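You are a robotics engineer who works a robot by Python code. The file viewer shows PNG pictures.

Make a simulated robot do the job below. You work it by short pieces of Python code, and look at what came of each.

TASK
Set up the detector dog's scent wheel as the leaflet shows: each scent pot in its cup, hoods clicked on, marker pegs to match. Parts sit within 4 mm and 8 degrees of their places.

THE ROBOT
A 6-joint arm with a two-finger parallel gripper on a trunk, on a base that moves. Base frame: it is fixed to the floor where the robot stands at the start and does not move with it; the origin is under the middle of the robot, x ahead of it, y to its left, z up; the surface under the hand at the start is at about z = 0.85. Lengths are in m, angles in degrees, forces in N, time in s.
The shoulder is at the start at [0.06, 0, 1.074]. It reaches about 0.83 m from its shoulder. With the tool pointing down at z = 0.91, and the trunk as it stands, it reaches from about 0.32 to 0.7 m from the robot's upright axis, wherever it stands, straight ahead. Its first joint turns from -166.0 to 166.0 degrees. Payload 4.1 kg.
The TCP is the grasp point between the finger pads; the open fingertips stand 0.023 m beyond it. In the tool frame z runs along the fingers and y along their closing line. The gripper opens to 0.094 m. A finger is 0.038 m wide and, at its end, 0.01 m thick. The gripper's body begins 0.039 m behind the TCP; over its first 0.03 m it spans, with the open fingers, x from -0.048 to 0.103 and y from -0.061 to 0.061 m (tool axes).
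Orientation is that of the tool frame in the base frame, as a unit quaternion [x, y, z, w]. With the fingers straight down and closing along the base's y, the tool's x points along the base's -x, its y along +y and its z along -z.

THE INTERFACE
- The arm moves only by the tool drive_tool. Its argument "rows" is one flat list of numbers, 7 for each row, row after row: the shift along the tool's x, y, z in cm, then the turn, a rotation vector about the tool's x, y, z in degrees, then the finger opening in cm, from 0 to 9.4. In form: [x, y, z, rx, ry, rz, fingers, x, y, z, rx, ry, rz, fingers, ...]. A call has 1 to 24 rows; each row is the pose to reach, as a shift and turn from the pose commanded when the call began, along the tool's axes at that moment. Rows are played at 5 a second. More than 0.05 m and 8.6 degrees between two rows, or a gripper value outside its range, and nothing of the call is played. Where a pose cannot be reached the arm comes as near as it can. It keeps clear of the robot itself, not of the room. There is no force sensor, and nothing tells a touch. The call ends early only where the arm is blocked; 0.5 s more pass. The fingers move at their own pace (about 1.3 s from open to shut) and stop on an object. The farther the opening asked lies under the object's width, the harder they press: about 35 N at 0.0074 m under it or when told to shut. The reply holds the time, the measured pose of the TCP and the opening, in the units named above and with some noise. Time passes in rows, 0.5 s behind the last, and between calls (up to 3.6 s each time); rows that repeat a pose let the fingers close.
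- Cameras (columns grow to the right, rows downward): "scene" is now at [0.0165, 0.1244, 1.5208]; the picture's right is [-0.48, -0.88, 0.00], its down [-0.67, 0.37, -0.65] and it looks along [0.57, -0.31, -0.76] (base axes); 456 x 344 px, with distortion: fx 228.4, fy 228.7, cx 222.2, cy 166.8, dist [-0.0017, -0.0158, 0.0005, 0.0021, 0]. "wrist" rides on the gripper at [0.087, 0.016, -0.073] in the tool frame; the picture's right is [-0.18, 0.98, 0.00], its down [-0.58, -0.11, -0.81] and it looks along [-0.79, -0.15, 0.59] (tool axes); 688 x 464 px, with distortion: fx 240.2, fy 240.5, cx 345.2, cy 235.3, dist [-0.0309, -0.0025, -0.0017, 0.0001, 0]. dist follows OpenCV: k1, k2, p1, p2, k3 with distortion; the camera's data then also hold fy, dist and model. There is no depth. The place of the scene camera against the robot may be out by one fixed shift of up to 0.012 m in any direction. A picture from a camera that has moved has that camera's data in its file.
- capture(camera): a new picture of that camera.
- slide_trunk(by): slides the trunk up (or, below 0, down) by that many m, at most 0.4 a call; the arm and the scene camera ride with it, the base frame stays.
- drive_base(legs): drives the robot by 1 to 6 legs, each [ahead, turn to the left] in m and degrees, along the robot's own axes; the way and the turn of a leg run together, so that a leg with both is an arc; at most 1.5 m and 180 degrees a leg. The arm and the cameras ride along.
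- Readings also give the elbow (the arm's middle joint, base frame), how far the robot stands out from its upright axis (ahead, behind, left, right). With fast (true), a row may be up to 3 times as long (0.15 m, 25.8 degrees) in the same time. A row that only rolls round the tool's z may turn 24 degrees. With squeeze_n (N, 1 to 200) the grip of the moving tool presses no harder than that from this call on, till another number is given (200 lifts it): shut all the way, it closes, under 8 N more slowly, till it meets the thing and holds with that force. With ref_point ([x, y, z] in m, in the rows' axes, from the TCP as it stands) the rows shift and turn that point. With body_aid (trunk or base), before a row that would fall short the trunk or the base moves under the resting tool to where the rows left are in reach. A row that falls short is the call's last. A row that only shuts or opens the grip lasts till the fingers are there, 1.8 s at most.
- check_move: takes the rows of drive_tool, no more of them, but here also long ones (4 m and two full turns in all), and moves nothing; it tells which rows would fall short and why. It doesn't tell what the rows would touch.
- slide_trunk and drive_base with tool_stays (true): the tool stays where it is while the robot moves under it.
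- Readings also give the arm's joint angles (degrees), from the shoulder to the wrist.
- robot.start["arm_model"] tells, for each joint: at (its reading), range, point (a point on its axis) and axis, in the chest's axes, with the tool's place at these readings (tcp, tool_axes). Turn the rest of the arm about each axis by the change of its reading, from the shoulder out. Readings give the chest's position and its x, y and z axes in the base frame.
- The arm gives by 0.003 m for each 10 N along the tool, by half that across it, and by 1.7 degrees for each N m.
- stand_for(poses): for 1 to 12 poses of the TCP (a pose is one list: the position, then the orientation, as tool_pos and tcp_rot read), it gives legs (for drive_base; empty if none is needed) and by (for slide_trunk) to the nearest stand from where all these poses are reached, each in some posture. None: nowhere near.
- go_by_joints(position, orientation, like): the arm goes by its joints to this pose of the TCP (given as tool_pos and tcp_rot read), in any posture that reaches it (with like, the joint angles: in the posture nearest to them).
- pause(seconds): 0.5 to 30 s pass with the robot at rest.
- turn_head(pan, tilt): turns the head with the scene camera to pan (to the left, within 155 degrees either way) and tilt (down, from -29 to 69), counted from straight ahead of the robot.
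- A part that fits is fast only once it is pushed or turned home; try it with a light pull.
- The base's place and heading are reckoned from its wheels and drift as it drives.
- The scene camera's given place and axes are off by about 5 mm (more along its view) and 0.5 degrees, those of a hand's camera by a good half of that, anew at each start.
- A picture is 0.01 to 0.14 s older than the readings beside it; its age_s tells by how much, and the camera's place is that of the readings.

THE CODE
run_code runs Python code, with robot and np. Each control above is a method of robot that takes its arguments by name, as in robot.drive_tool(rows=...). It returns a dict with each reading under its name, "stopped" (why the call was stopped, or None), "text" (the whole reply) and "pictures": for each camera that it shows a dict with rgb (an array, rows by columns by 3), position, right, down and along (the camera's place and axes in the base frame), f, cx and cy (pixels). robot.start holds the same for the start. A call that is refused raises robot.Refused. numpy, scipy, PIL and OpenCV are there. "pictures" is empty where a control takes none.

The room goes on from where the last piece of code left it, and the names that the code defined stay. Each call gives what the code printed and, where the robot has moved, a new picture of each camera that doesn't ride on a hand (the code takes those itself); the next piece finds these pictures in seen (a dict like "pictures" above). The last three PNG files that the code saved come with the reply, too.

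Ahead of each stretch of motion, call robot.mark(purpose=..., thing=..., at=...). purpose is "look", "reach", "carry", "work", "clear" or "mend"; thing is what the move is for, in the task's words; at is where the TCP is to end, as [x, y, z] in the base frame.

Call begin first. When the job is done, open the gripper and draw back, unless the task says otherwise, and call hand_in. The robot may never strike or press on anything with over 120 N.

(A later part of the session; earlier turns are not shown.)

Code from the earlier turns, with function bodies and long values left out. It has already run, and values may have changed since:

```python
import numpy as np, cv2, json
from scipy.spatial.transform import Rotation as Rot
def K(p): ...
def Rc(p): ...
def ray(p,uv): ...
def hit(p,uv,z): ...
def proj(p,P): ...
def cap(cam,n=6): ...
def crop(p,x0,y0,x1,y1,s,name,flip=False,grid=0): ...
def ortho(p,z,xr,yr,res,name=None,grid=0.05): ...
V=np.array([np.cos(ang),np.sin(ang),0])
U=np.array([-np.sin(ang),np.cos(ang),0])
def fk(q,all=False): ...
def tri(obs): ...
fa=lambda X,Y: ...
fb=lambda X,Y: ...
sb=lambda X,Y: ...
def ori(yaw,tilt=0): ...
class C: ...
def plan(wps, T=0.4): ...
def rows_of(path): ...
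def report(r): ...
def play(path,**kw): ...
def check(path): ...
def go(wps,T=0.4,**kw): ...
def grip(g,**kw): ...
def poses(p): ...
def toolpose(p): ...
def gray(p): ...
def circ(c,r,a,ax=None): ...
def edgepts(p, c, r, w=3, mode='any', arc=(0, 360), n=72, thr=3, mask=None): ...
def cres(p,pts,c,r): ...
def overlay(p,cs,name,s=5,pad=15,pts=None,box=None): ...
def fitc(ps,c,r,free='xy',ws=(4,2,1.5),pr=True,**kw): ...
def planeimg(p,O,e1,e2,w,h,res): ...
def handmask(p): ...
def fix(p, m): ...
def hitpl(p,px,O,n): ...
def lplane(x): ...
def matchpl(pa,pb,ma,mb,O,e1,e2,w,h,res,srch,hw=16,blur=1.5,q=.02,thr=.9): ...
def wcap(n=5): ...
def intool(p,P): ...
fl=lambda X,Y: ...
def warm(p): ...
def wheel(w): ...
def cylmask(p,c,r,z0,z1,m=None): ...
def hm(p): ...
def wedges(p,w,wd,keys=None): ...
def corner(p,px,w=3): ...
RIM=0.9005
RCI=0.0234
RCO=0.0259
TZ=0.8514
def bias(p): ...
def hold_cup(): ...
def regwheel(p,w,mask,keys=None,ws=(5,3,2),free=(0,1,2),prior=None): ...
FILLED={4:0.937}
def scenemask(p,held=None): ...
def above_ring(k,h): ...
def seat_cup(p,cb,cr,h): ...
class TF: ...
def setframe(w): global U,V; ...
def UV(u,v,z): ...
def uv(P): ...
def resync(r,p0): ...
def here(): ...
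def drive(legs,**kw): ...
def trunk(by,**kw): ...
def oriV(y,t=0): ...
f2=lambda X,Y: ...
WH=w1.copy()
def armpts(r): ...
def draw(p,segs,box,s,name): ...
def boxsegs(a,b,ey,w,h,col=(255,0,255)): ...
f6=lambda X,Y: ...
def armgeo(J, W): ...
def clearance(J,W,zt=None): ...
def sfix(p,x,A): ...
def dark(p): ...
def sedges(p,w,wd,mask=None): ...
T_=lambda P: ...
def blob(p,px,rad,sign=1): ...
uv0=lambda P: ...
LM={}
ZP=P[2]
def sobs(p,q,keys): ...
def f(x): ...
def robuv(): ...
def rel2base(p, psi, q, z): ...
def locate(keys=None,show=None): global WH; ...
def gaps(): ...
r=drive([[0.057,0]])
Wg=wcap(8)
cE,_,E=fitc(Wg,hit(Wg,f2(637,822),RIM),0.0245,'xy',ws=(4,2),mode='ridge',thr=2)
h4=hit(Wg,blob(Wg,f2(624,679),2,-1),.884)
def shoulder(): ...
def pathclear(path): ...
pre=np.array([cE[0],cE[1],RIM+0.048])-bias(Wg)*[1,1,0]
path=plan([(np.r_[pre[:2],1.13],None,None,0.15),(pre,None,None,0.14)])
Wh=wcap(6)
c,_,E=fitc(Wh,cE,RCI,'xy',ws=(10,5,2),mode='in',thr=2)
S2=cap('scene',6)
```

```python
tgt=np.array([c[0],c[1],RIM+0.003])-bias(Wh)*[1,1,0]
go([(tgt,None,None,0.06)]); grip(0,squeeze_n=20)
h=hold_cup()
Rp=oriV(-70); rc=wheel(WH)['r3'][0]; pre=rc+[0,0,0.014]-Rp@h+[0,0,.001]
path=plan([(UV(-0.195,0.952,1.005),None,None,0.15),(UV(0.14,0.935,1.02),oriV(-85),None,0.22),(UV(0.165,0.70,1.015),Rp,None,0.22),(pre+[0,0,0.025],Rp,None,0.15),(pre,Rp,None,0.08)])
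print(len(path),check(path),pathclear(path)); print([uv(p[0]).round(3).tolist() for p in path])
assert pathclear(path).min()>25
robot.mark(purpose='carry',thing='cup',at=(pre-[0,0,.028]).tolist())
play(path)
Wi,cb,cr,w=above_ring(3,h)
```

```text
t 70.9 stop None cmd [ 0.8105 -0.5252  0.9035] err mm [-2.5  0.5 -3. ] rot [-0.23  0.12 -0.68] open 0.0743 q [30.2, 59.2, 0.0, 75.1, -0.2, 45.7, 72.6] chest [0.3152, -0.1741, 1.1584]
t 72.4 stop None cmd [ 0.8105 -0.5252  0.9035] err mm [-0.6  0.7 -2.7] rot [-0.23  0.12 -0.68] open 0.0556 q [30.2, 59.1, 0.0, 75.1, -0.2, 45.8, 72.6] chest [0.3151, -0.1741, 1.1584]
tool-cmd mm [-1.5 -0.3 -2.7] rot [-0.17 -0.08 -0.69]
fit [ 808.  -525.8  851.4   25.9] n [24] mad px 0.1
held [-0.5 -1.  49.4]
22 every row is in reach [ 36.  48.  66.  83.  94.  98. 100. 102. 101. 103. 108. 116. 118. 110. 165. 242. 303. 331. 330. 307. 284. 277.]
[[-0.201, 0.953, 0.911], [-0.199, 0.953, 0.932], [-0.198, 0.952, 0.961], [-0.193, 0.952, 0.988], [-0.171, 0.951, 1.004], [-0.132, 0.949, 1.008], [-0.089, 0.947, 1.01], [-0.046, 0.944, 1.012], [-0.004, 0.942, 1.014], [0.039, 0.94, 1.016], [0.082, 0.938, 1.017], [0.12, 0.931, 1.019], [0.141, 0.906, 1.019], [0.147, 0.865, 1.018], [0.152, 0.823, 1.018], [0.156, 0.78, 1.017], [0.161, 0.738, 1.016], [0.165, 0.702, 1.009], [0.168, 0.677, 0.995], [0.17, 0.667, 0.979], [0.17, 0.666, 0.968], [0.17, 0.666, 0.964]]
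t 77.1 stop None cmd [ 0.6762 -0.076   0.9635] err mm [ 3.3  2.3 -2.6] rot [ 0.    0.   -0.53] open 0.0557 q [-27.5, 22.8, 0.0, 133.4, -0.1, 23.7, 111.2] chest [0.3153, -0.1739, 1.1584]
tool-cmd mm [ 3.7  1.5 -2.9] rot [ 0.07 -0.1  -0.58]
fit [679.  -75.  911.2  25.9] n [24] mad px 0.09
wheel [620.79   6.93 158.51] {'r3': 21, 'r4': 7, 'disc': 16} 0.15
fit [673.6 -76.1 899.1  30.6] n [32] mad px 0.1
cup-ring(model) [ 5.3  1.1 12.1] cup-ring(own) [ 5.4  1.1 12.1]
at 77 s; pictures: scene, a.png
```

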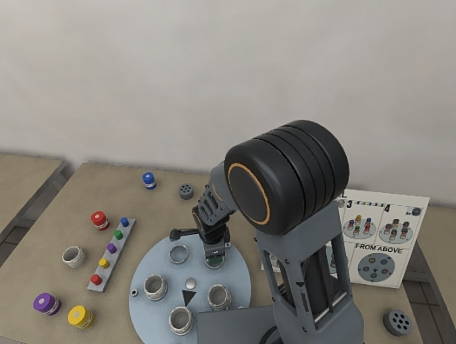

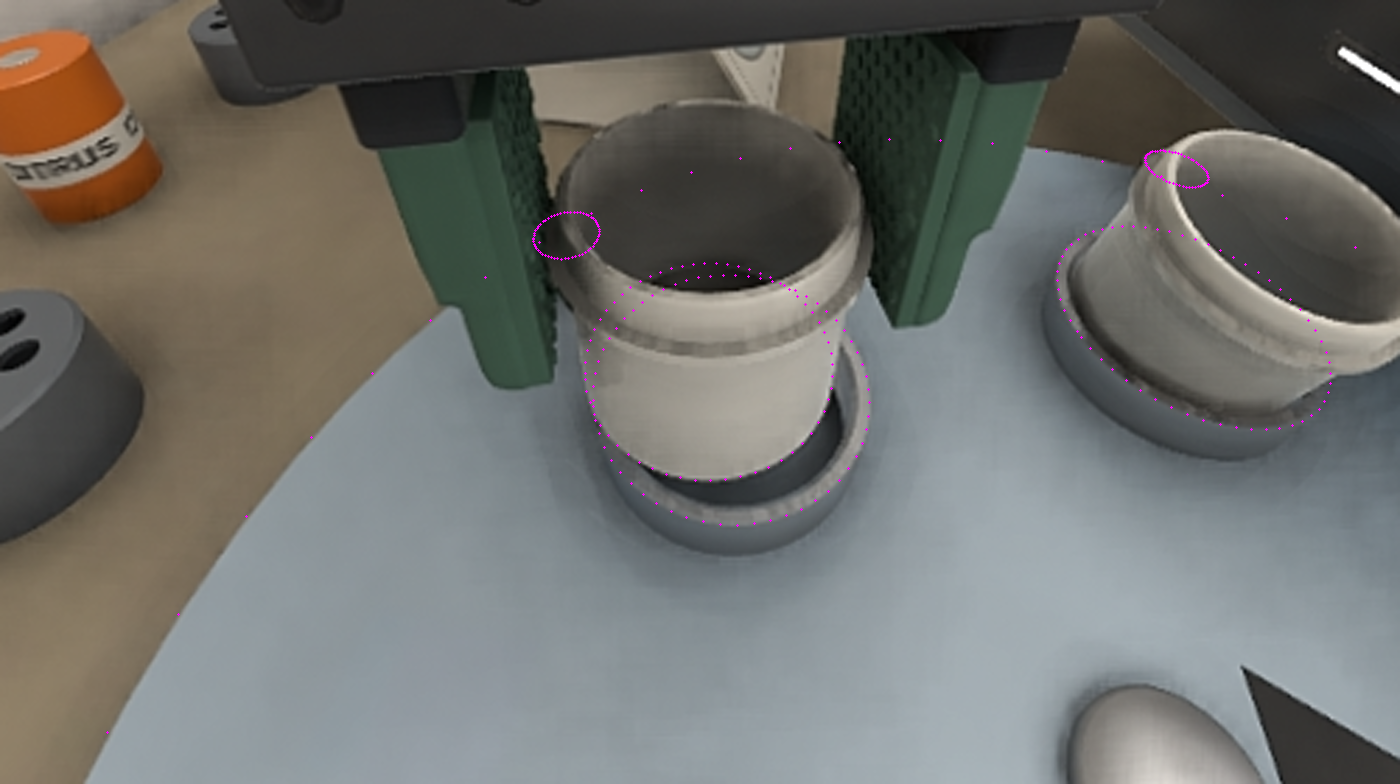

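```python
def rebias(p,yaw=None):
    if yaw is None: yaw=Rot.from_matrix(p['Rt']@C.R.T).as_rotvec(degrees=True)[2]
    C.R=Rot.from_euler('z',yaw,degrees=True).as_matrix()@C.R; C.P=C.P+(p['Pt']-C.P)*[1,1,0]
rebias(Wi,-0.6); WH[:2]=w[:2]; setframe(WH)
d=cr-cb; d[2]=0
go([(C.P+d+[0,0,-0.006],None,None,0.04)],T=0.3)
Wj,cb,cr,w=above_ring(3,h)
if np.hypot(*(cr-cb)[:2])<0.002:
    z=seat_cup(Wj,cb,cr,h)
```

```text
t 78.0 stop None cmd [ 0.6745 -0.0757  0.9575] err mm [-0.3  0.7 -2.2] rot [0.   0.   0.07] open 0.0557 q [-27.7, 23.4, 0.0, 134.3, -0.2, 22.2, 111.4] chest [0.3152, -0.1739, 1.1584]
tool-cmd mm [ 0.   0.3 -3.1] rot [ 0.07 -0.17  0.08]
fit [673.7 -75.7 905.1  25.9] n [24] mad px 0.07
wheel [620.78   7.15 158.3 ] {'r3': 23, 'disc': 18} 0.16
fit [673.4 -76.1 899.1  30.6] n [34] mad px 0.09
cup-ring(model) [0.3 0.4 5.9] cup-ring(own) [0.3 0.4 5.9]
t 79.2 stop None cmd [ 0.6742 -0.076   0.9392] err mm [ 1.1  0.5 -1.1] rot [0.   0.   0.07] open 0.0557 q [-27.5, 26.8, 0.0, 134.0, 0.0, 19.2, 111.1] chest [0.3149, -0.1738, 1.1585]
tool-cmd mm [ 0.6 -0.6 -2.1] rot [ 0.03 -0.15  0.07]
foot z 0.8877
fit [673.9 -76.8 936.8  23.4] n [28] mad px 0.15
rim in tool [-0.1 -0.8  0.3]
at 79 s; pictures: scene, a.png, b.png
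```

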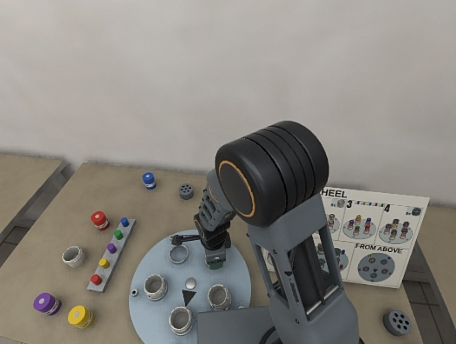

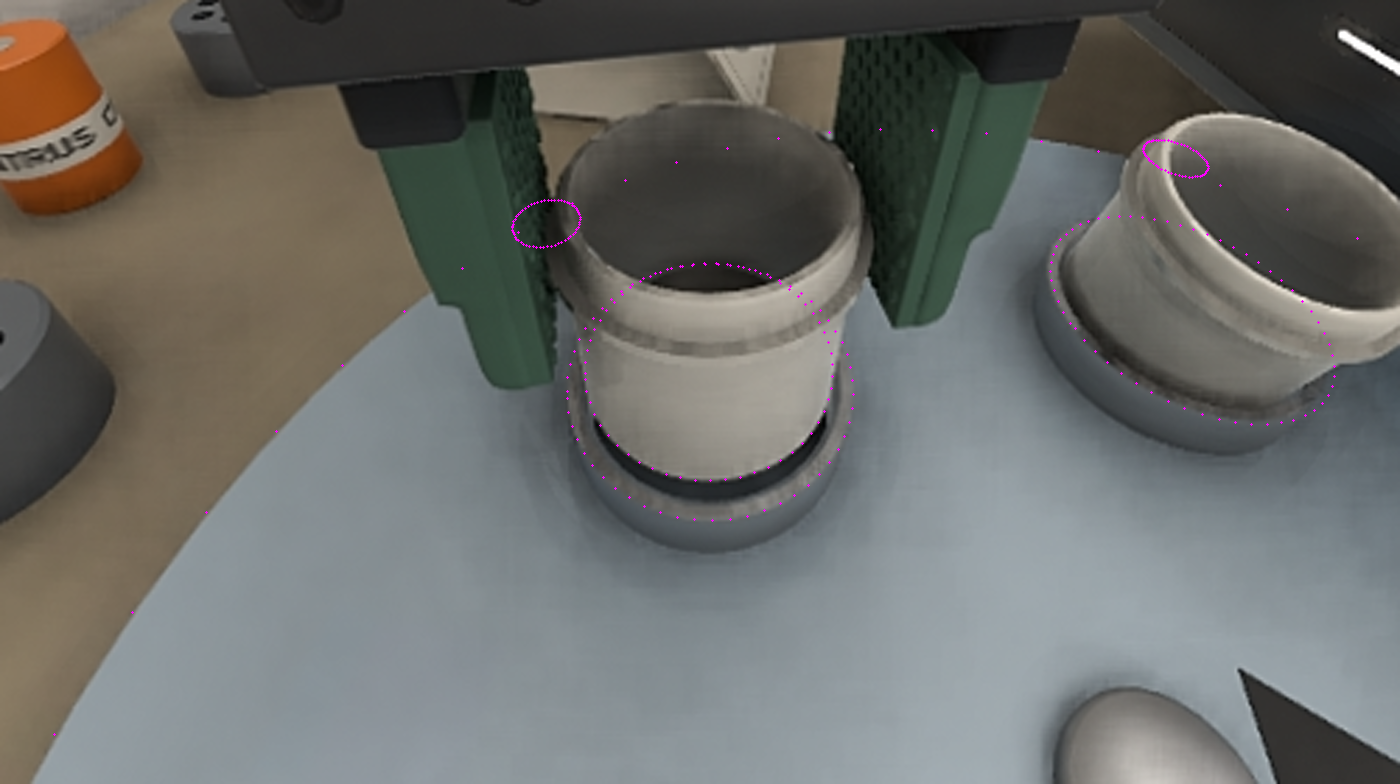

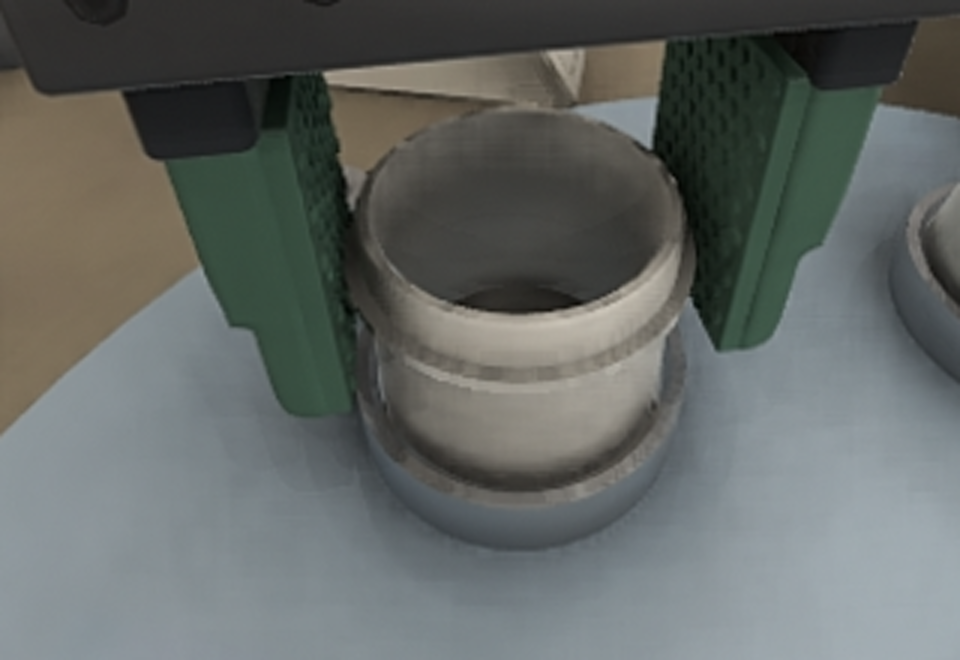

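```python
FILLED[3]=0.937
C.P[2]-=0.0015
cD=UV(0.623,0.610,RIM); Rg=oriV(-88,-19)
pre=cD+[0,0,0.052]
C.g=7.4
path=plan([(C.P+[0,0,0.062],None,None,0.15),(UV(0.42,0.64,1.01),oriV(-82,-10),None,0.22),(pre+[0,0,.012]-U*.02,Rg,None,0.22),(pre,Rg,None,0.1)])
print(len(path),check(path+[(cD+[0,0,.001],Rg,7.4)]))
robot.mark(purpose='clear',thing='cup',at=(C.P+[0,0,.06]).tolist())
grip(7.4)
robot.mark(purpose='reach',thing='cup',at=cD.tolist())
play(path)
Wa=wcap(6)
c,_,E=fitc(Wa,cD,RCI,'xy',ws=(12,6,3,2),mode='in',thr=2); print(uv(c))
overlay(Wa,[(c,RCI),([c[0],c[1],.8514],RCO)],'a.png',box=(0,0,688,400))
```

```text
16 every row is in reach
t 80.2 stop None cmd [ 0.6742 -0.076   0.9377] err mm [-0.3 -1.  -1.3] rot [-0.32  0.    0.07] open 0.0737 q [-27.5, 27.0, 0.0, 134.0, -0.6, 19.0, 111.7] chest [0.3152, -0.174, 1.1584]
t 83.9 stop None cmd [0.7856 0.3677 0.9525] err mm [-1.   0.2 -2.7] rot [-0.3   0.28 -0.03] open 0.0737 q [-59.8, 72.5, 0.0, 40.7, 8.1, 49.3, 156.5] chest [0.3152, -0.1738, 1.1584]
tool-cmd mm [-0.7  0.7 -3. ] rot [-0.3   0.15 -0.06]
fit [790.  369.2 900.5  23.4] n [71] mad px 0.21
[0.626  0.6136 0.9005]
at 84 s; pictures: scene, a.png
```

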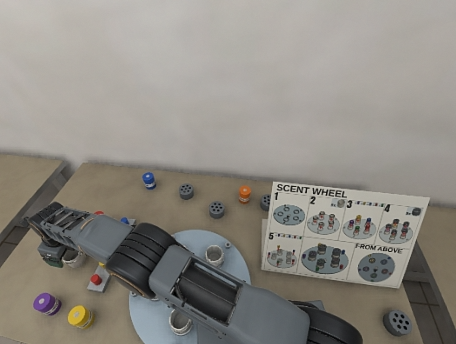

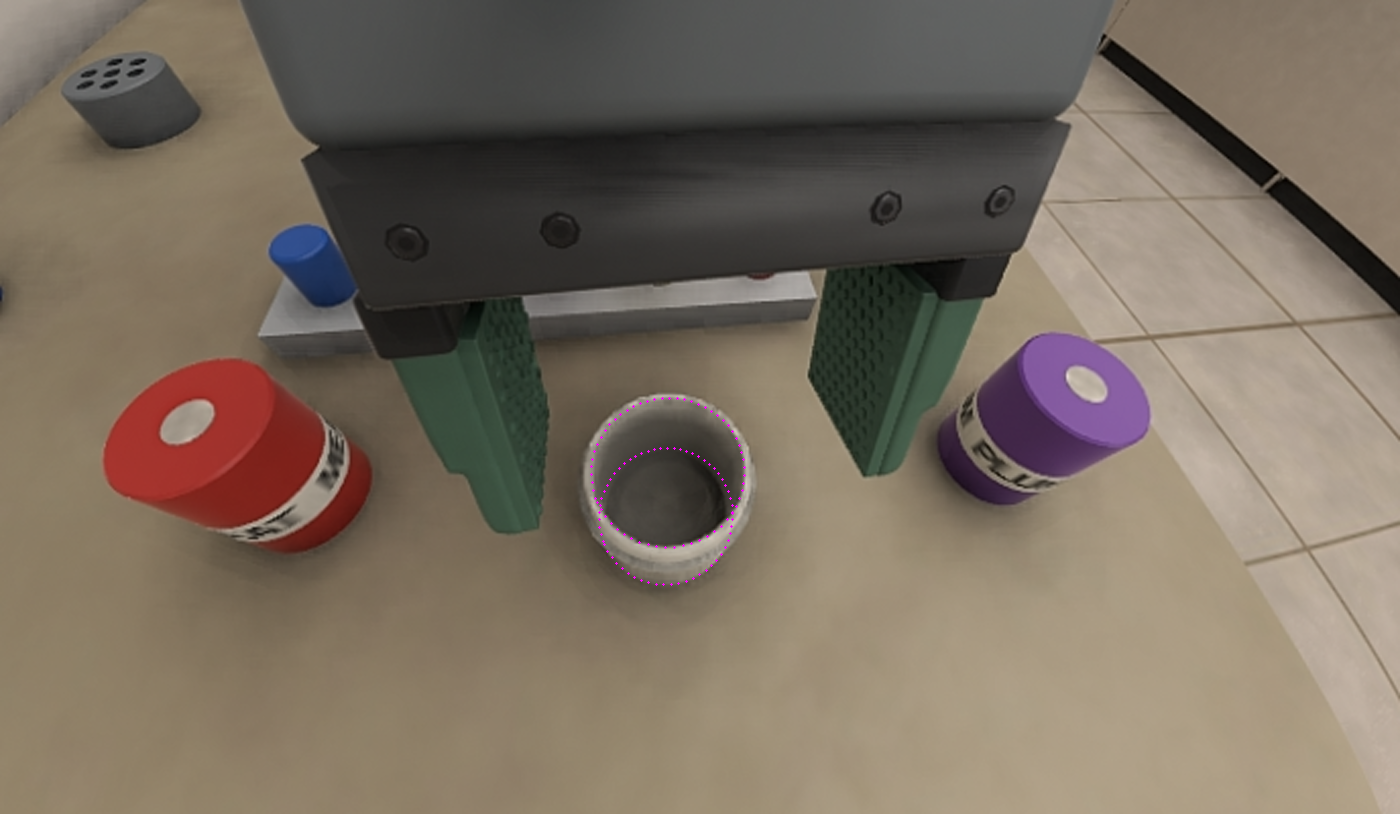

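```python
LM['purple']=uv(hit(Wa,blob(Wa,[688-1086/2.035,400-384/2.035],13),ZP)); LM['red']=uv(hit(Wa,blob(Wa,[688-187/2.035,400-421/2.035],16),ZP)); print(LM['purple'],LM['red'])
WD=Wa
tgt=np.array([c[0],c[1],RIM+0.002])-bias(Wa)*[1,1,0]
go([(tgt,None,None,0.08)]); grip(0,squeeze_n=20)
h=hold_cup()
Rp=C.R; rc=wheel(WH)['r2'][0]; pre=rc+[0,0,0.011]-Rp@h+[0,0,.002]
path=plan([(C.P+[0,0,.085]-U*.01,None,None,0.15),(pre+[0,0,0.055]+U*.05,Rp,None,0.22),(pre+[0,0,0.025],Rp,None,0.15),(pre,Rp,None,0.08)])
print(len(path),check(path)); print([uv(p[0]).round(3).tolist() for p in path])
robot.mark(purpose='carry',thing='cup',at=(pre-[0,0,.025]).tolist())
play(path)
Wi,cb,cr,w=above_ring(2,h)
```

```text
[0.6195 0.471  0.913 ] [0.6028 0.7501 0.913 ]
t 85.4 stop None cmd [0.7907 0.3685 0.9025] err mm [-0.1 -0.6 -3.1] rot [-0.24  0.16  0.12] open 0.0737 q [-59.4, 81.1, 0.0, 32.7, 8.3, 48.7, 155.9] chest [0.3152, -0.1738, 1.1584]
t 88.2 stop None cmd [0.7907 0.3685 0.9025] err mm [-0.4 -0.5 -2.9] rot [-0.39  0.21 -0.04] open 0.056 q [-59.4, 81.3, 0.0, 32.3, 8.2, 49.1, 156.0] chest [0.3151, -0.1739, 1.1584]
tool-cmd mm [-0.8  0.6 -3.2] rot [-0.2   0.22 -0.15]
fit [788.7 368.8 851.4  25.9] n [24] mad px 0.1
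held [-16.   -1.   45.1]
15 every row is in reach
[[0.625, 0.614, 0.91], [0.622, 0.614, 0.932], [0.618, 0.615, 0.961], [0.602, 0.617, 0.983], [0.568, 0.623, 0.992], [0.525, 0.631, 0.996], [0.483, 0.639, 1.0], [0.44, 0.647, 1.005], [0.397, 0.655, 1.009], [0.356, 0.663, 1.011], [0.322, 0.666, 1.006], [0.298, 0.667, 0.991], [0.286, 0.667, 0.976], [0.285, 0.667, 0.964], [0.285, 0.667, 0.96]]
t 91.6 stop None cmd [0.7171 0.0319 0.96  ] err mm [-0.5  0.4 -2.1] rot [-0.39  0.21 -0.04] open 0.056 q [-34.5, 29.1, 0.0, 125.2, 47.4, 17.8, 91.1] chest [0.3153, -0.1739, 1.1584]
tool-cmd mm [ 0.3  0.2 -3. ] rot [-0.27  0.16 -0.08]
fit [716.3  32.  909.1  25.9] n [24] mad px 0.09
wheel [619.59   6.33 158.71] {'s1': 20, 'r2': 16, 's2': 24, 'disc': 60} 0.25
fit [715.1  31.3 899.1  30.6] n [24] mad px 0.09
cup-ring(model) [ 1.4  0.6 10. ] cup-ring(own) [ 1.1  0.7 10. ]
at 92 s; pictures: scene, a.png
```

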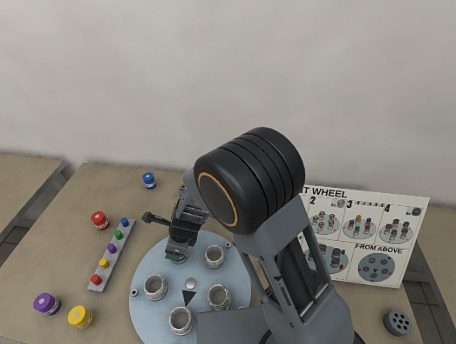

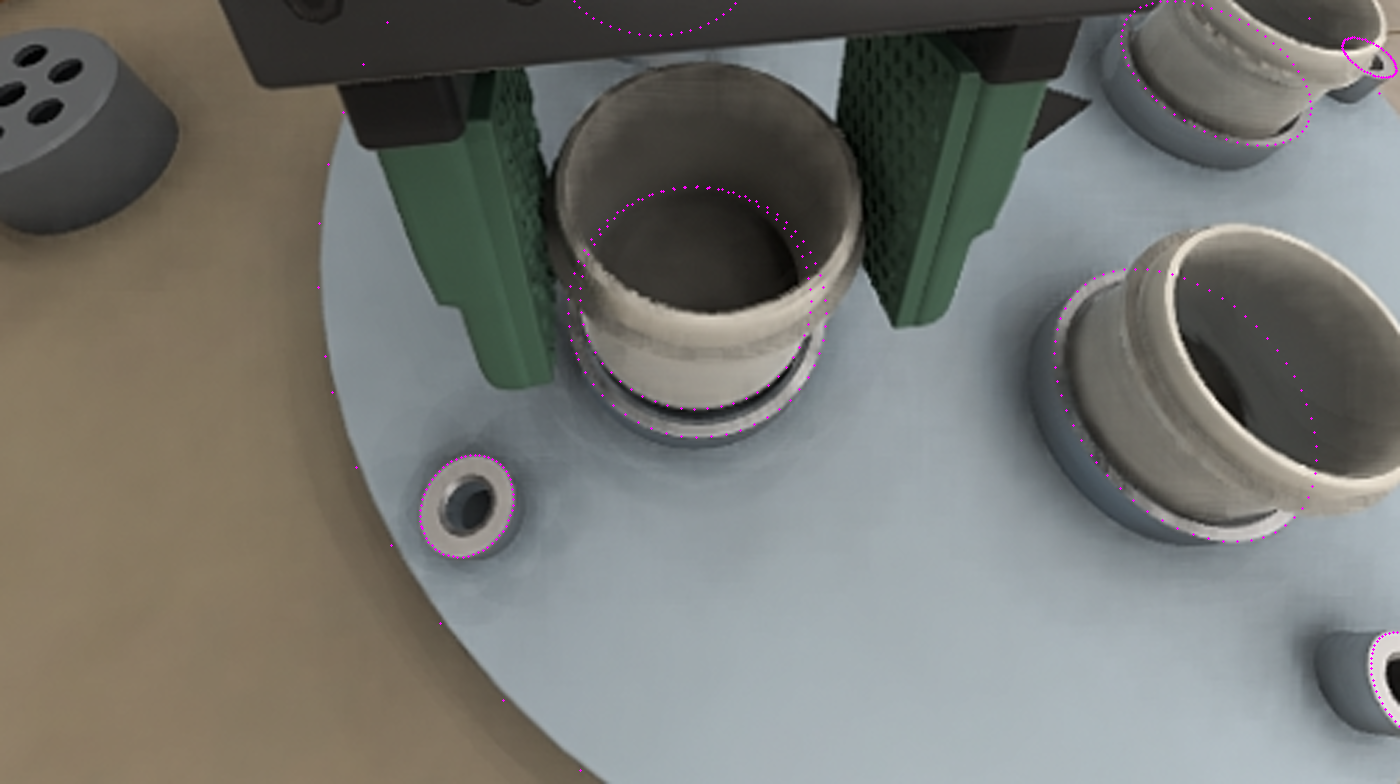

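```python
z=seat_cup(Wi,cb,cr,h)
def chroma(p):
    q=dict(p); G=p['rgb'].astype(float); q['g']=np.repeat(((G.max(2)-G.min(2))*1.5)[...,None],3,2); return q
cs=[]
for k in('purple','red'):
    c0=UV(*LM[k])
    c1,r1,E=fitc(chroma(WD),c0,0.0215,'xyr',ws=(5,3,2),mode='out',thr=3,arc=(100,260))
    c2,r2,E=fitc(WD,c0,0.021,'r',ws=(3,2),mode='any',thr=1.5,arc=(-70,70))
    c3,r3,E=fitc(chroma(WD),[c0[0],c0[1],TZ],0.0215,'zr',ws=(5,3,2),mode='out',thr=2,arc=(-80,80))
    cs+=[(c1,r1),(c3,r3),(c0,.0065)]
overlay(WD,cs,'a.png')
```

```text
t 93.0 stop None cmd [0.716  0.0312 0.9377] err mm [ 0.5  0.6 -2.1] rot [-0.22  0.2  -0.13] open 0.056 q [-34.3, 32.6, 0.0, 125.0, 56.8, 15.8, 81.2] chest [0.3152, -0.1737, 1.1584]
tool-cmd mm [-0.2  0.5 -2.8] rot [-0.06  0.08 -0.11]
foot z 0.887
fit [714.6  31.7 936.1  23.4] n [32] mad px 0.29
rim in tool [-0.  -1.1 -1.3]
fit [655.6 414.4 913.   21.3] n [32] mad px 0.09
fit [654.6 414.4 913.   21.4] n [26] mad px 0.19
fit [654.6 414.4 850.8  21.2] n [32] mad px 0.19
fit [908.7 298.9 913.   21.7] n [32] mad px 0.09
Traceback (most recent call last):
  File "code51", line 9, in <module>
    c2,r2,E=fitc(WD,c0,0.021,'r',ws=(3,2),mode='any',thr=1.5,arc=(-70,70))
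            ~~~~^^^^^^^^^^^^^^^^^^^^^^^^^^^^^^^^^^^^^^^^^^^^^^^^^^^^^^^^^^
  File "code13", line 10, in fitc
    s=least_squares(f,np.zeros(len(idx))+1e-3,loss='cauchy',f_scale=max(.3,w/5),bounds=(-10,10),diff_step=None); x[idx]+=s.x/1000
  File "code13", line 9, in f
    return np.concatenate([cres(p,e,y[:3],y[3]) for p,e in zip(ps,E) if len(e)])
           ~~~~~~~~~~~~~~^^^^^^^^^^^^^^^^^^^^^^^^^^^^^^^^^^^^^^^^^^^^^^^^^^^^^^^
ValueError: need at least one array to concatenate
at 93 s; pictures: scene, b.png
```

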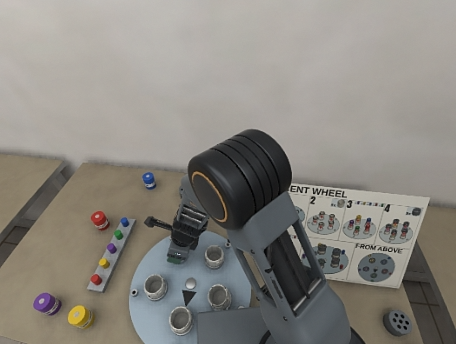

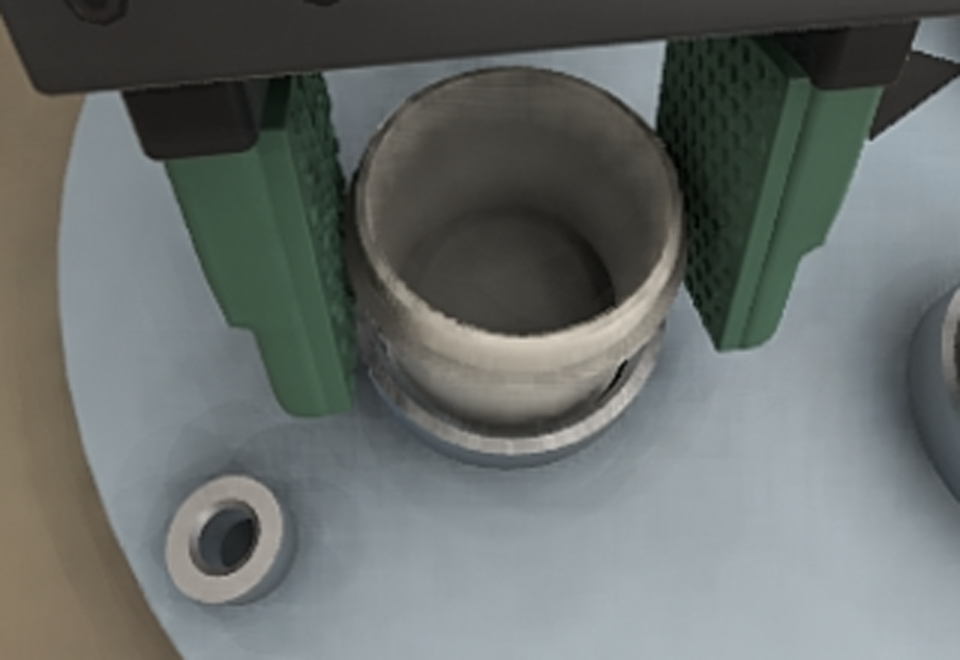

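```python
FILLED[2]=0.937; WH[:3]=[620.3,6.5,158.65]; setframe(WH)
for r_ in(.0225,.0232): fitc(WD,[0.7900,0.3692,0.855],r_,'z',ws=(4,2),mode='in',thr=.7,arc=(120,240))
RP=0.0215
cp=UV(*LM['purple']); Rg=oriV(-70,-9); pre=cp+[0,0,0.045]
C.g=7.4
path=plan([(C.P+[0,0,0.062],None,None,0.15),(pre+[0,0,.035]-U*.06+V*.03,Rg,6.2,0.22),(pre,Rg,None,0.15)])
print(len(path),check(path+[(cp+[0,0,.009],Rg,6.2)]))
robot.mark(purpose='clear',thing='cup',at=(C.P+[0,0,.06]).tolist())
grip(7.4)
robot.mark(purpose='reach',thing='purple scent pot',at=(cp+[0,0,.009]).tolist())
play(path)
def see_pot(guess):
    p=wcap(6); mk=hm(p)
    c,r,E=fitc(chroma(p),guess,RP,'xy',ws=(12,6,3),mode='out',thr=3,arc=(95,265),mask=mk)
    d=hit(p,blob(p,proj(p,c),13),ZP); print('dot-edge',((d-c)*1000).round(1),'uv',uv(d))
    overlay(p,[(d,RP),([d[0],d[1],TZ],RP),(d,.0065)],'a.png',box=(100,0,600,300))
    return p,(c+d)/2
Wa,c=see_pot(cp)
```

```text
fit [790.  369.2 857.6  22.5] n [24] mad px 0.35
fit [790.  369.2 855.7  23.2] n [24] mad px 0.3
14 every row is in reach
t 93.8 stop None cmd [0.716  0.0312 0.9377] err mm [ 0.5  0.6 -2.2] rot [-0.22  0.2  -0.13] open 0.0739 q [-34.3, 32.7, 0.0, 125.0, 56.8, 15.7, 81.2] chest [0.3151, -0.174, 1.1584]
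t 97.2 stop None cmd [0.6542 0.414  0.958 ] err mm [-1.  -0.3 -4.1] rot [-0.24 -0.07 -0.04] open 0.0621 q [-71.9, 71.5, 0.0, 40.3, 4.2, 60.1, 153.1] chest [0.3151, -0.1737, 1.1584]
tool-cmd mm [-1.1  0.2 -4.4] rot [-0.04 -0.1  -0.13]
fit [654.6 415.4 913.   21.5] n [34] mad px 0.12
dot-edge [-0.1 -0.9  0. ] uv [0.6201 0.4711 0.913 ]
at 97 s; pictures: scene, a.png
```

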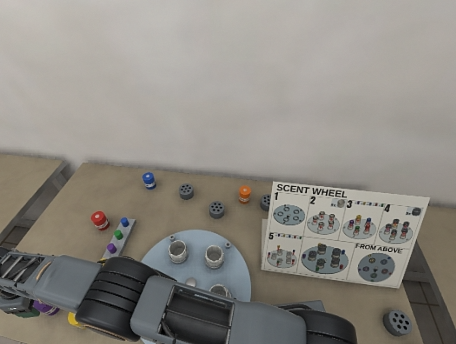

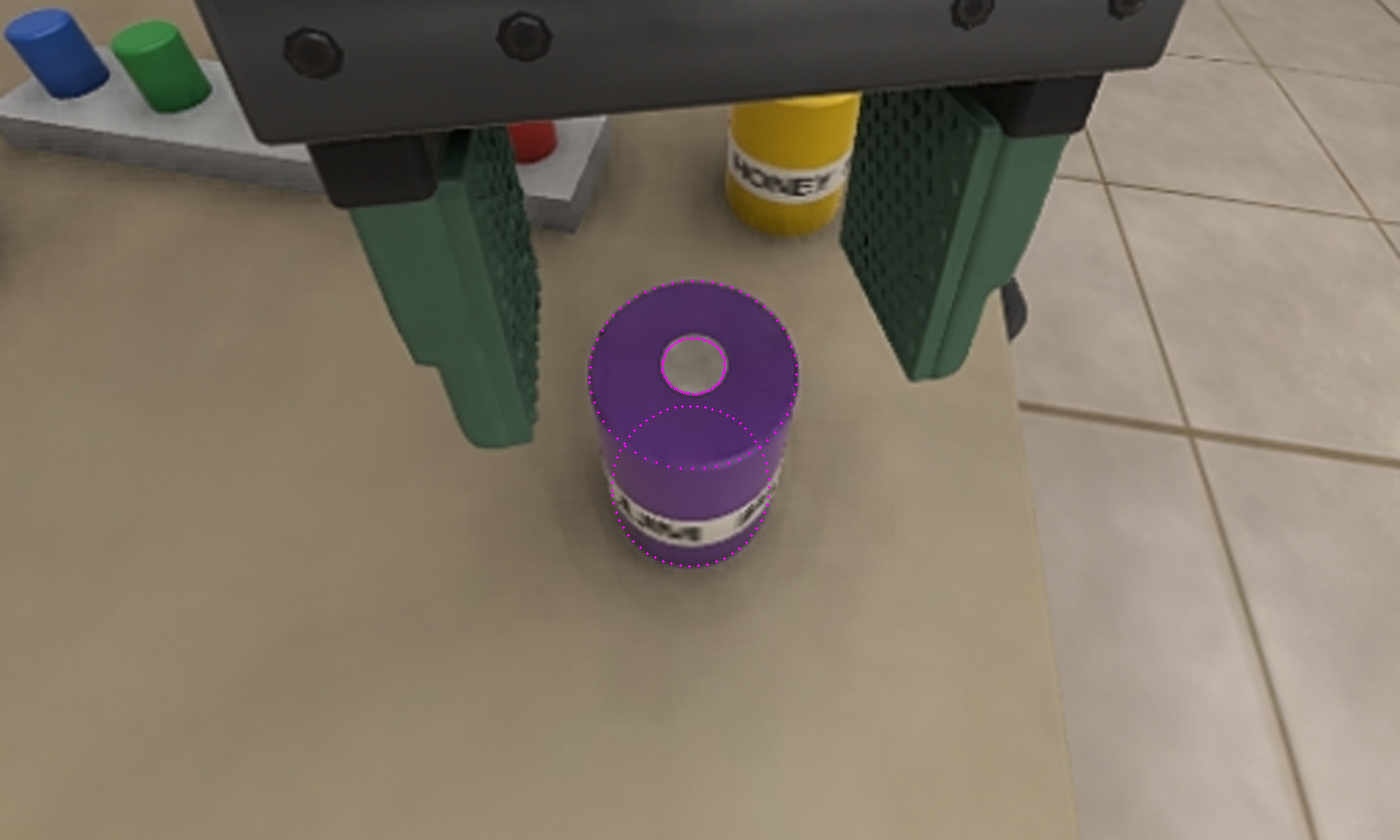

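```python
CRIM=0.9365
def hold_pot():
    p=wcap(4); c0=p['Pt'].copy(); c0[2]=TZ
    cb,_,E=fitc(chroma(p),c0,RP,'xy',ws=(8,4,2),mode='out',thr=2,arc=(-60,60)); h=intool(p,cb)
    d=hit(p,blob(p,proj(p,np.r_[cb[:2],ZP]),17),ZP); print('held',(h*1000).round(1),'top',(intool(p,d)*1000).round(1)); return h
def above_cup(k,h,name='a.png'):
    p=wcap(6); c0=p['Pt']+p['Rt']@h
    cb,_,E=fitc(chroma(p),c0,RP,'xy',ws=(3,2),mode='out',thr=2,arc=(-60,60))
    mk=cylmask(p,cb,RP+.0003,cb[2],cb[2]+.064,hm(p)); rc=np.r_[wheel(WH)['r%d'%k][0][:2],CRIM]
    cr,_,E=fitc(p,rc,RCI,'xy',ws=(5,3,2),mode='in',thr=3,arc=(-75,75))
    print('moved in hand',((cb-c0)*1000).round(1),'pot-cup',((cb-cr)*1000).round(1),'cup-model',((cr-rc)*1000).round(1))
    overlay(p,[(cb,RP),(cr,RCI),(np.r_[cr[:2],.8991],.0306)],name,box=(230,50,480,270))
    return p,cb,cr
def take_pot(p,c,over=0.013):
    tgt=np.array([c[0],c[1],ZP-over+0.023/abs(C.R[2,2])])-bias(p)
    go([(tgt,None,None,0.07)]); grip(0,squeeze_n=20); return hold_pot()
h=take_pot(Wa,c)
Rp=C.R; rc=np.r_[wheel(WH)['r1'][0][:2],CRIM]; pre=rc+[0,0,0.009]-Rp@h+[0,0,.003]
path=plan([(np.r_[C.P[:2],1.0]-U*.005,None,None,0.15),(np.r_[(C.P-U*.05)[:2],1.035],None,None,0.2),(pre+[0,0,0.022]+U*.03,Rp,None,0.22),(pre+[0,0,0.014],Rp,None,0.12),(pre,Rp,None,0.06)])
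print(len(path),check(path)); print([uv(p[0]).round(3).tolist() for p in path])
robot.mark(purpose='carry',thing='purple scent pot',at=(pre-[0,0,.054]).tolist())
play(path)
Wi,cb,cr=above_cup(1,h)
```

```text
t 98.5 stop None cmd [0.6556 0.4147 0.9277] err mm [ 1.   0.2 -3.4] rot [-0.16  0.01 -0.04] open 0.0621 q [-71.8, 75.5, 0.0, 37.9, 4.3, 58.6, 152.9] chest [0.3152, -0.1737, 1.1584]
t 99.9 stop None cmd [0.6556 0.4147 0.9277] err mm [ 0.9  0.1 -3.1] rot [-0.24 -0.07 -0.04] open 0.0432 q [-71.8, 75.6, 0.0, 37.8, 4.3, 58.7, 152.9] chest [0.3151, -0.1739, 1.1584]
tool-cmd mm [ 1.  -1.8 -4.1] rot [-0.15 -0.05 -0.03]
fit [655.6 412.3 851.4  21.5] n [24] mad px 0.11
held [-11.7  -1.1  71.3] top [-1.1 -0.5 10.6]
14 every row is in reach
[[0.62, 0.472, 0.935], [0.619, 0.472, 0.956], [0.614, 0.472, 0.985], [0.598, 0.472, 1.011], [0.567, 0.476, 1.029], [0.529, 0.488, 1.036], [0.49, 0.503, 1.038], [0.45, 0.519, 1.039], [0.41, 0.534, 1.041], [0.371, 0.548, 1.042], [0.341, 0.556, 1.039], [0.326, 0.557, 1.031], [0.322, 0.557, 1.024], [0.322, 0.557, 1.021]]
t 103.0 stop None cmd [0.6271 0.1052 1.0208] err mm [ 0.8  0.1 -1.1] rot [-0.24 -0.07 -0.04] open 0.0432 q [-53.9, 18.4, 0.0, 125.0, 11.7, 30.7, 127.2] chest [0.3152, -0.1738, 1.1584]
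tool-cmd mm [ 1.  -0.2 -2.5] rot [-0.06 -0.12 -0.04]
fit [627.3 105.4 946.   21.5] n [24] mad px 0.1
fit [626.2 104.4 936.5  23.4] n [28] mad px 0.24
moved in hand [0.1 0.8 0. ] pot-cup [1.1 1.  9.5] cup-model [ 0.1 -0.4  0. ]
at 103 s; pictures: scene, a.png
```

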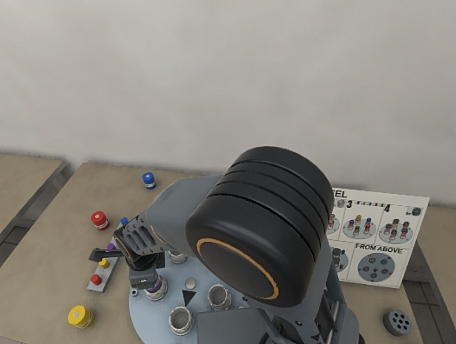

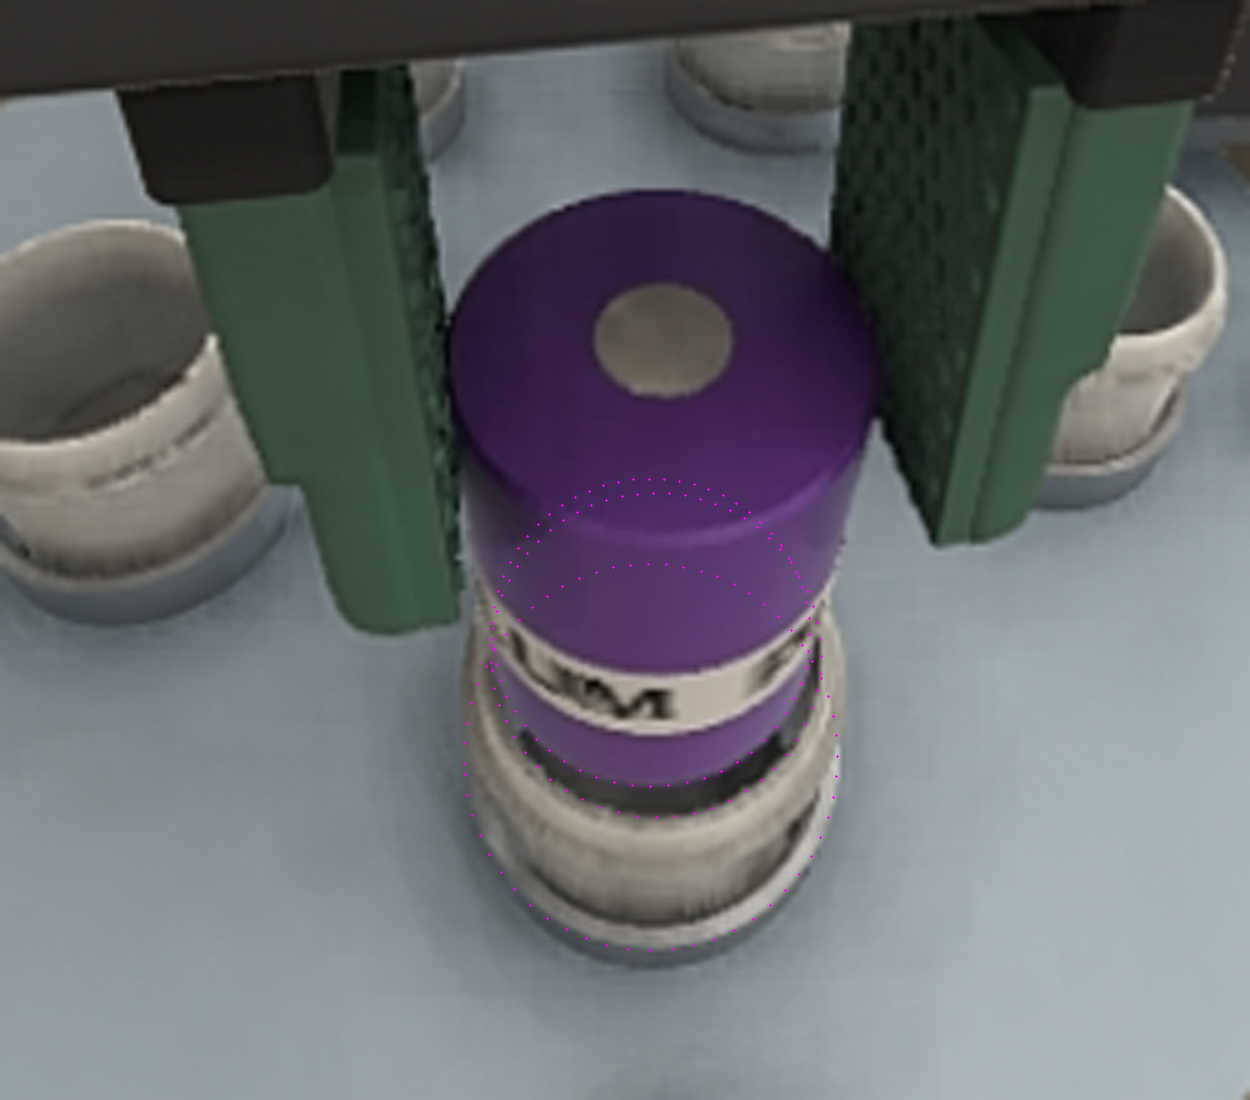

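```python
def seat_pot(p,cb,cr,h):
    d=cr-cb; d[2]=0
    go([(C.P+d+[0,0,-(cb[2]-0.9405)],None,None,0.035),(C.P+d+[0,0,-(cb[2]-0.930)],None,None,0.04),(C.P+d+[0,0,-(cb[2]-0.8908)],None,None,0.055)])
    q=wcap(4); F=q['Pt']+q['Rt']@h; top=F+[0,0,ZP-TZ]
    dd=hit(q,blob(q,proj(q,top),17),top[2]); print('foot z',round(F[2],4),'top shift in hand',((dd-top)*1000).round(1))
    crop(q,220,60,500,280,3,'b.png',flip=True); return F[2],dd-top
z,ds=seat_pot(Wi,cb,cr,h)
```

```text
t 104.9 stop None cmd [0.626  0.1042 0.9656] err mm [-1.2 -1.2 -0.2] rot [-0.16  0.01 -0.04] open 0.0432 q [-53.9, 26.5, 0.0, 125.7, 16.2, 22.1, 122.3] chest [0.3147, -0.1741, 1.1585]
tool-cmd mm [ 0.1 -0.9 -0.9] rot [-0.11 -0.02 -0.05]
foot z 0.8925 top shift in hand [0.6 1.4 0. ]
at 105 s; pictures: scene, b.png
```

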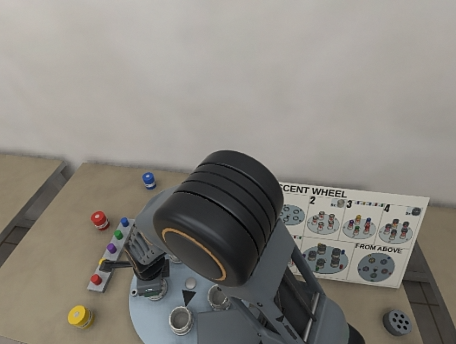

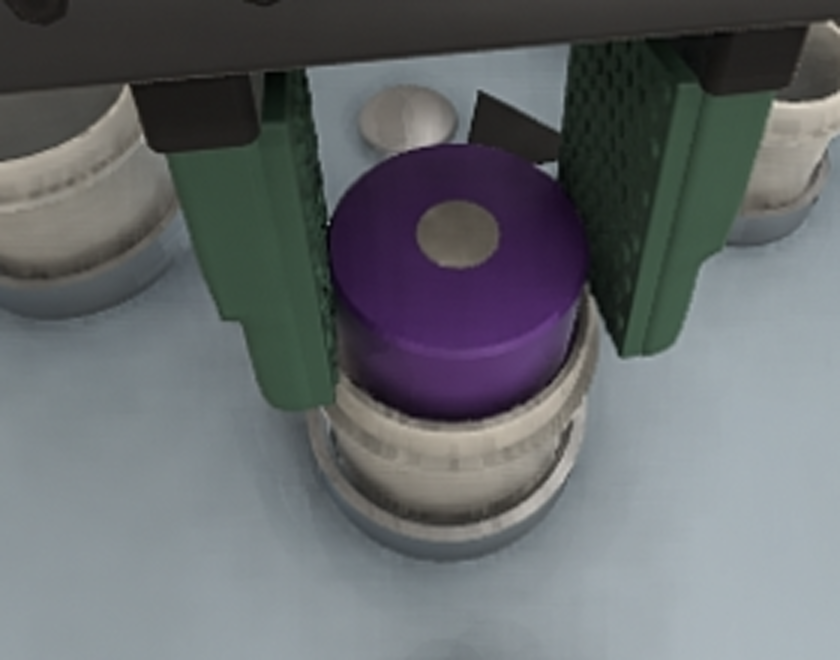

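```python
def release(g,thing,up=0.0015):
    robot.mark(purpose='clear',thing=thing,at=(C.P+[0,0,.05]).tolist())
    P=C.P+[0,0,up]; play([(P,C.R,C.g),(P,C.R,g)])
FILLED[1]=0.954
release(6.2,'purple scent pot')
cp=UV(*LM['yellow']); Rg=oriV(-70); pre=cp+[0,0,0.045]
path=plan([(C.P+[0,0,0.04],None,None,0.15),(pre+[0,0,.035]-U*.04+V*.025,Rg,None,0.22),(pre,Rg,None,0.15)])
robot.mark(purpose='reach',thing='yellow scent pot',at=(cp+[0,0,.01]).tolist())
play(path)
Wa,c=see_pot(cp)
```

```text
t 105.7 stop None cmd [0.626  0.1042 0.9671] err mm [ 0.1 -0.2 -0.1] rot [-0.24  0.09 -0.03] open 0.0624 q [-54.0, 26.3, 0.0, 125.7, 16.1, 22.3, 122.4] chest [0.3151, -0.1739, 1.1584]
t 107.9 stop None cmd [0.6003 0.3118 0.958 ] err mm [-1.2 -0.9 -2.6] rot [-0.24  0.08 -0.03] open 0.0624 q [-73.4, 51.0, 0.0, 80.2, 0.1, 49.1, 156.5] chest [0.3151, -0.1738, 1.1584]
tool-cmd mm [-0.3 -1.6 -5.2] rot [-0.1  -0.01 -0.11]
fit [600.9 312.1 913.   21.5] n [34] mad px 0.1
dot-edge [ 0.1 -0.3  0. ] uv [0.5049 0.4581 0.913 ]
at 108 s; pictures: scene, a.png
```

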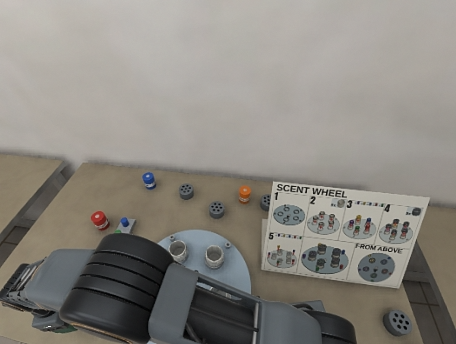

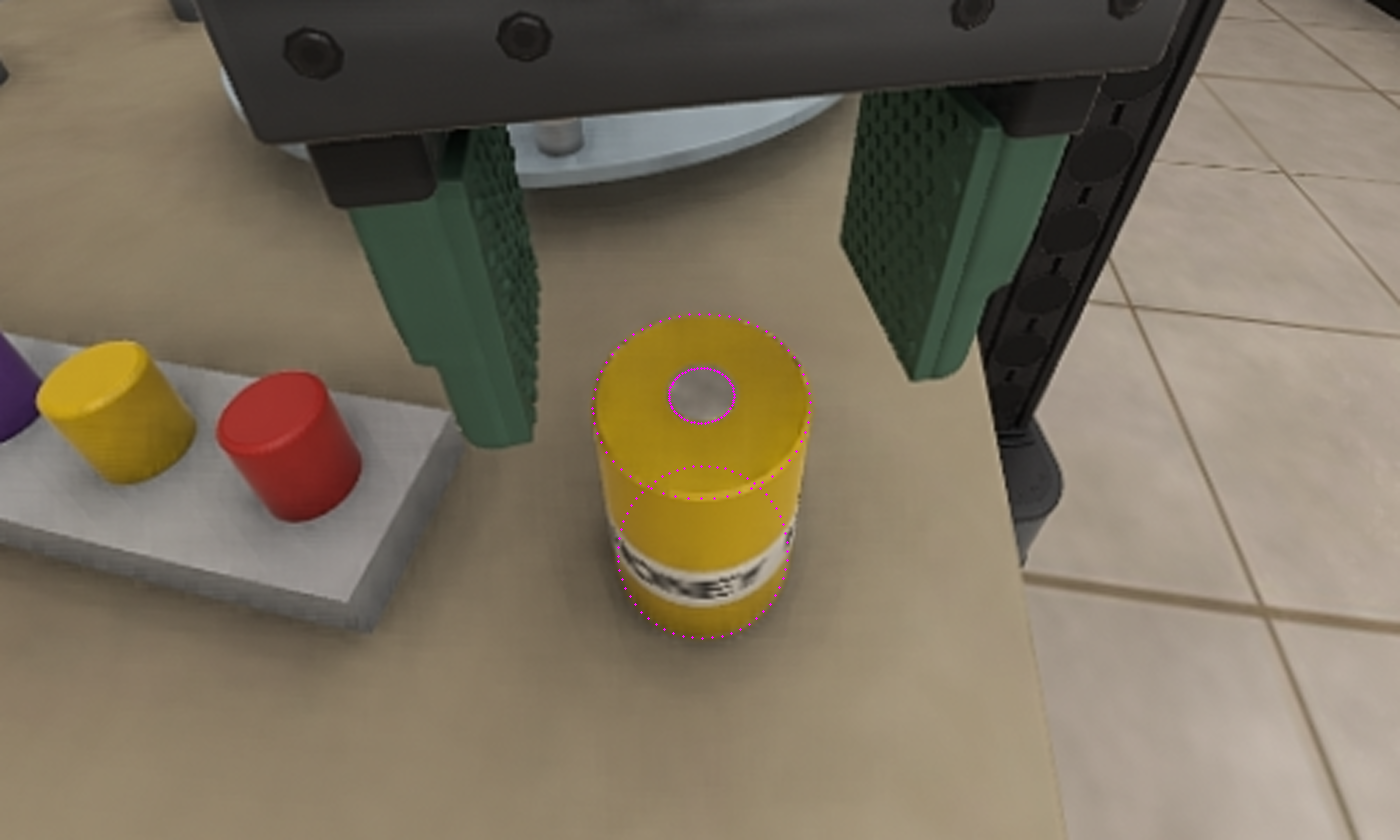

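```python
def bias(p): return (p['Pt']-p['P'])*.7+(np.array(p['r']['tool_pos'])-p['P'])*.3
WY=Wa
h=take_pot(Wa,c,0.0135)
Rp=C.R; rc=np.r_[wheel(WH)['r2'][0][:2],CRIM]; pre=rc+[0,0,0.009]-Rp@h+[0,0,.003]
path=plan([(np.r_[C.P[:2],1.0]-U*.003,None,None,0.15),(np.r_[(C.P-U*.04+V*.05)[:2],1.043],None,None,0.2),(pre+[0,0,0.024]+U*.03-V*.02,Rp,None,0.22),(pre+[0,0,0.014],Rp,None,0.12),(pre,Rp,None,0.06)])
robot.mark(purpose='carry',thing='yellow scent pot',at=(pre-[0,0,.054]).tolist())
play(path)
Wi,cb,cr=above_cup(2,h)
```

```text
t 109.2 stop None cmd [0.6015 0.3133 0.927 ] err mm [ 0.9 -0.1 -1.7] rot [-0.08  0.08 -0.03] open 0.0624 q [-73.4, 55.0, 0.0, 78.6, 0.1, 46.5, 156.4] chest [0.3151, -0.1738, 1.1584]
t 111.0 stop None cmd [0.6015 0.3133 0.927 ] err mm [ 1.1 -0.3 -1.7] rot [-0.08  0.08 -0.03] open 0.0429 q [-73.4, 55.0, 0.0, 78.5, 0.1, 46.6, 156.5] chest [0.3151, -0.1739, 1.1584]
tool-cmd mm [-0.3 -0.2 -4.1] rot [ 0.08  0.03 -0.09]
fit [600.3 312.3 851.4  21.5] n [24] mad px 0.09
held [-0.9 -0.8 71.5] top [-0.8 -0.7  9.8]
t 114.3 stop None cmd [0.7164 0.0323 1.02  ] err mm [-0.3 -1.5 -0.9] rot [-0.08  0.08 -0.03] open 0.0429 q [-40.2, 23.7, 0.0, 116.2, -0.1, 40.3, 123.4] chest [0.315, -0.1739, 1.1584]
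tool-cmd mm [-2.8 -0.4 -2.1] rot [-0.13  0.08 -0.11]
fit [712.7  31.  946.4  21.5] n [24] mad px 0.1
fit [713.3  30.7 936.5  23.4] n [28] mad px 0.16
moved in hand [0.1 0.2 0. ] pot-cup [-0.6  0.4  9.9] cup-model [-2.3 -0.7  0. ]
at 114 s; pictures: scene, a.png
```

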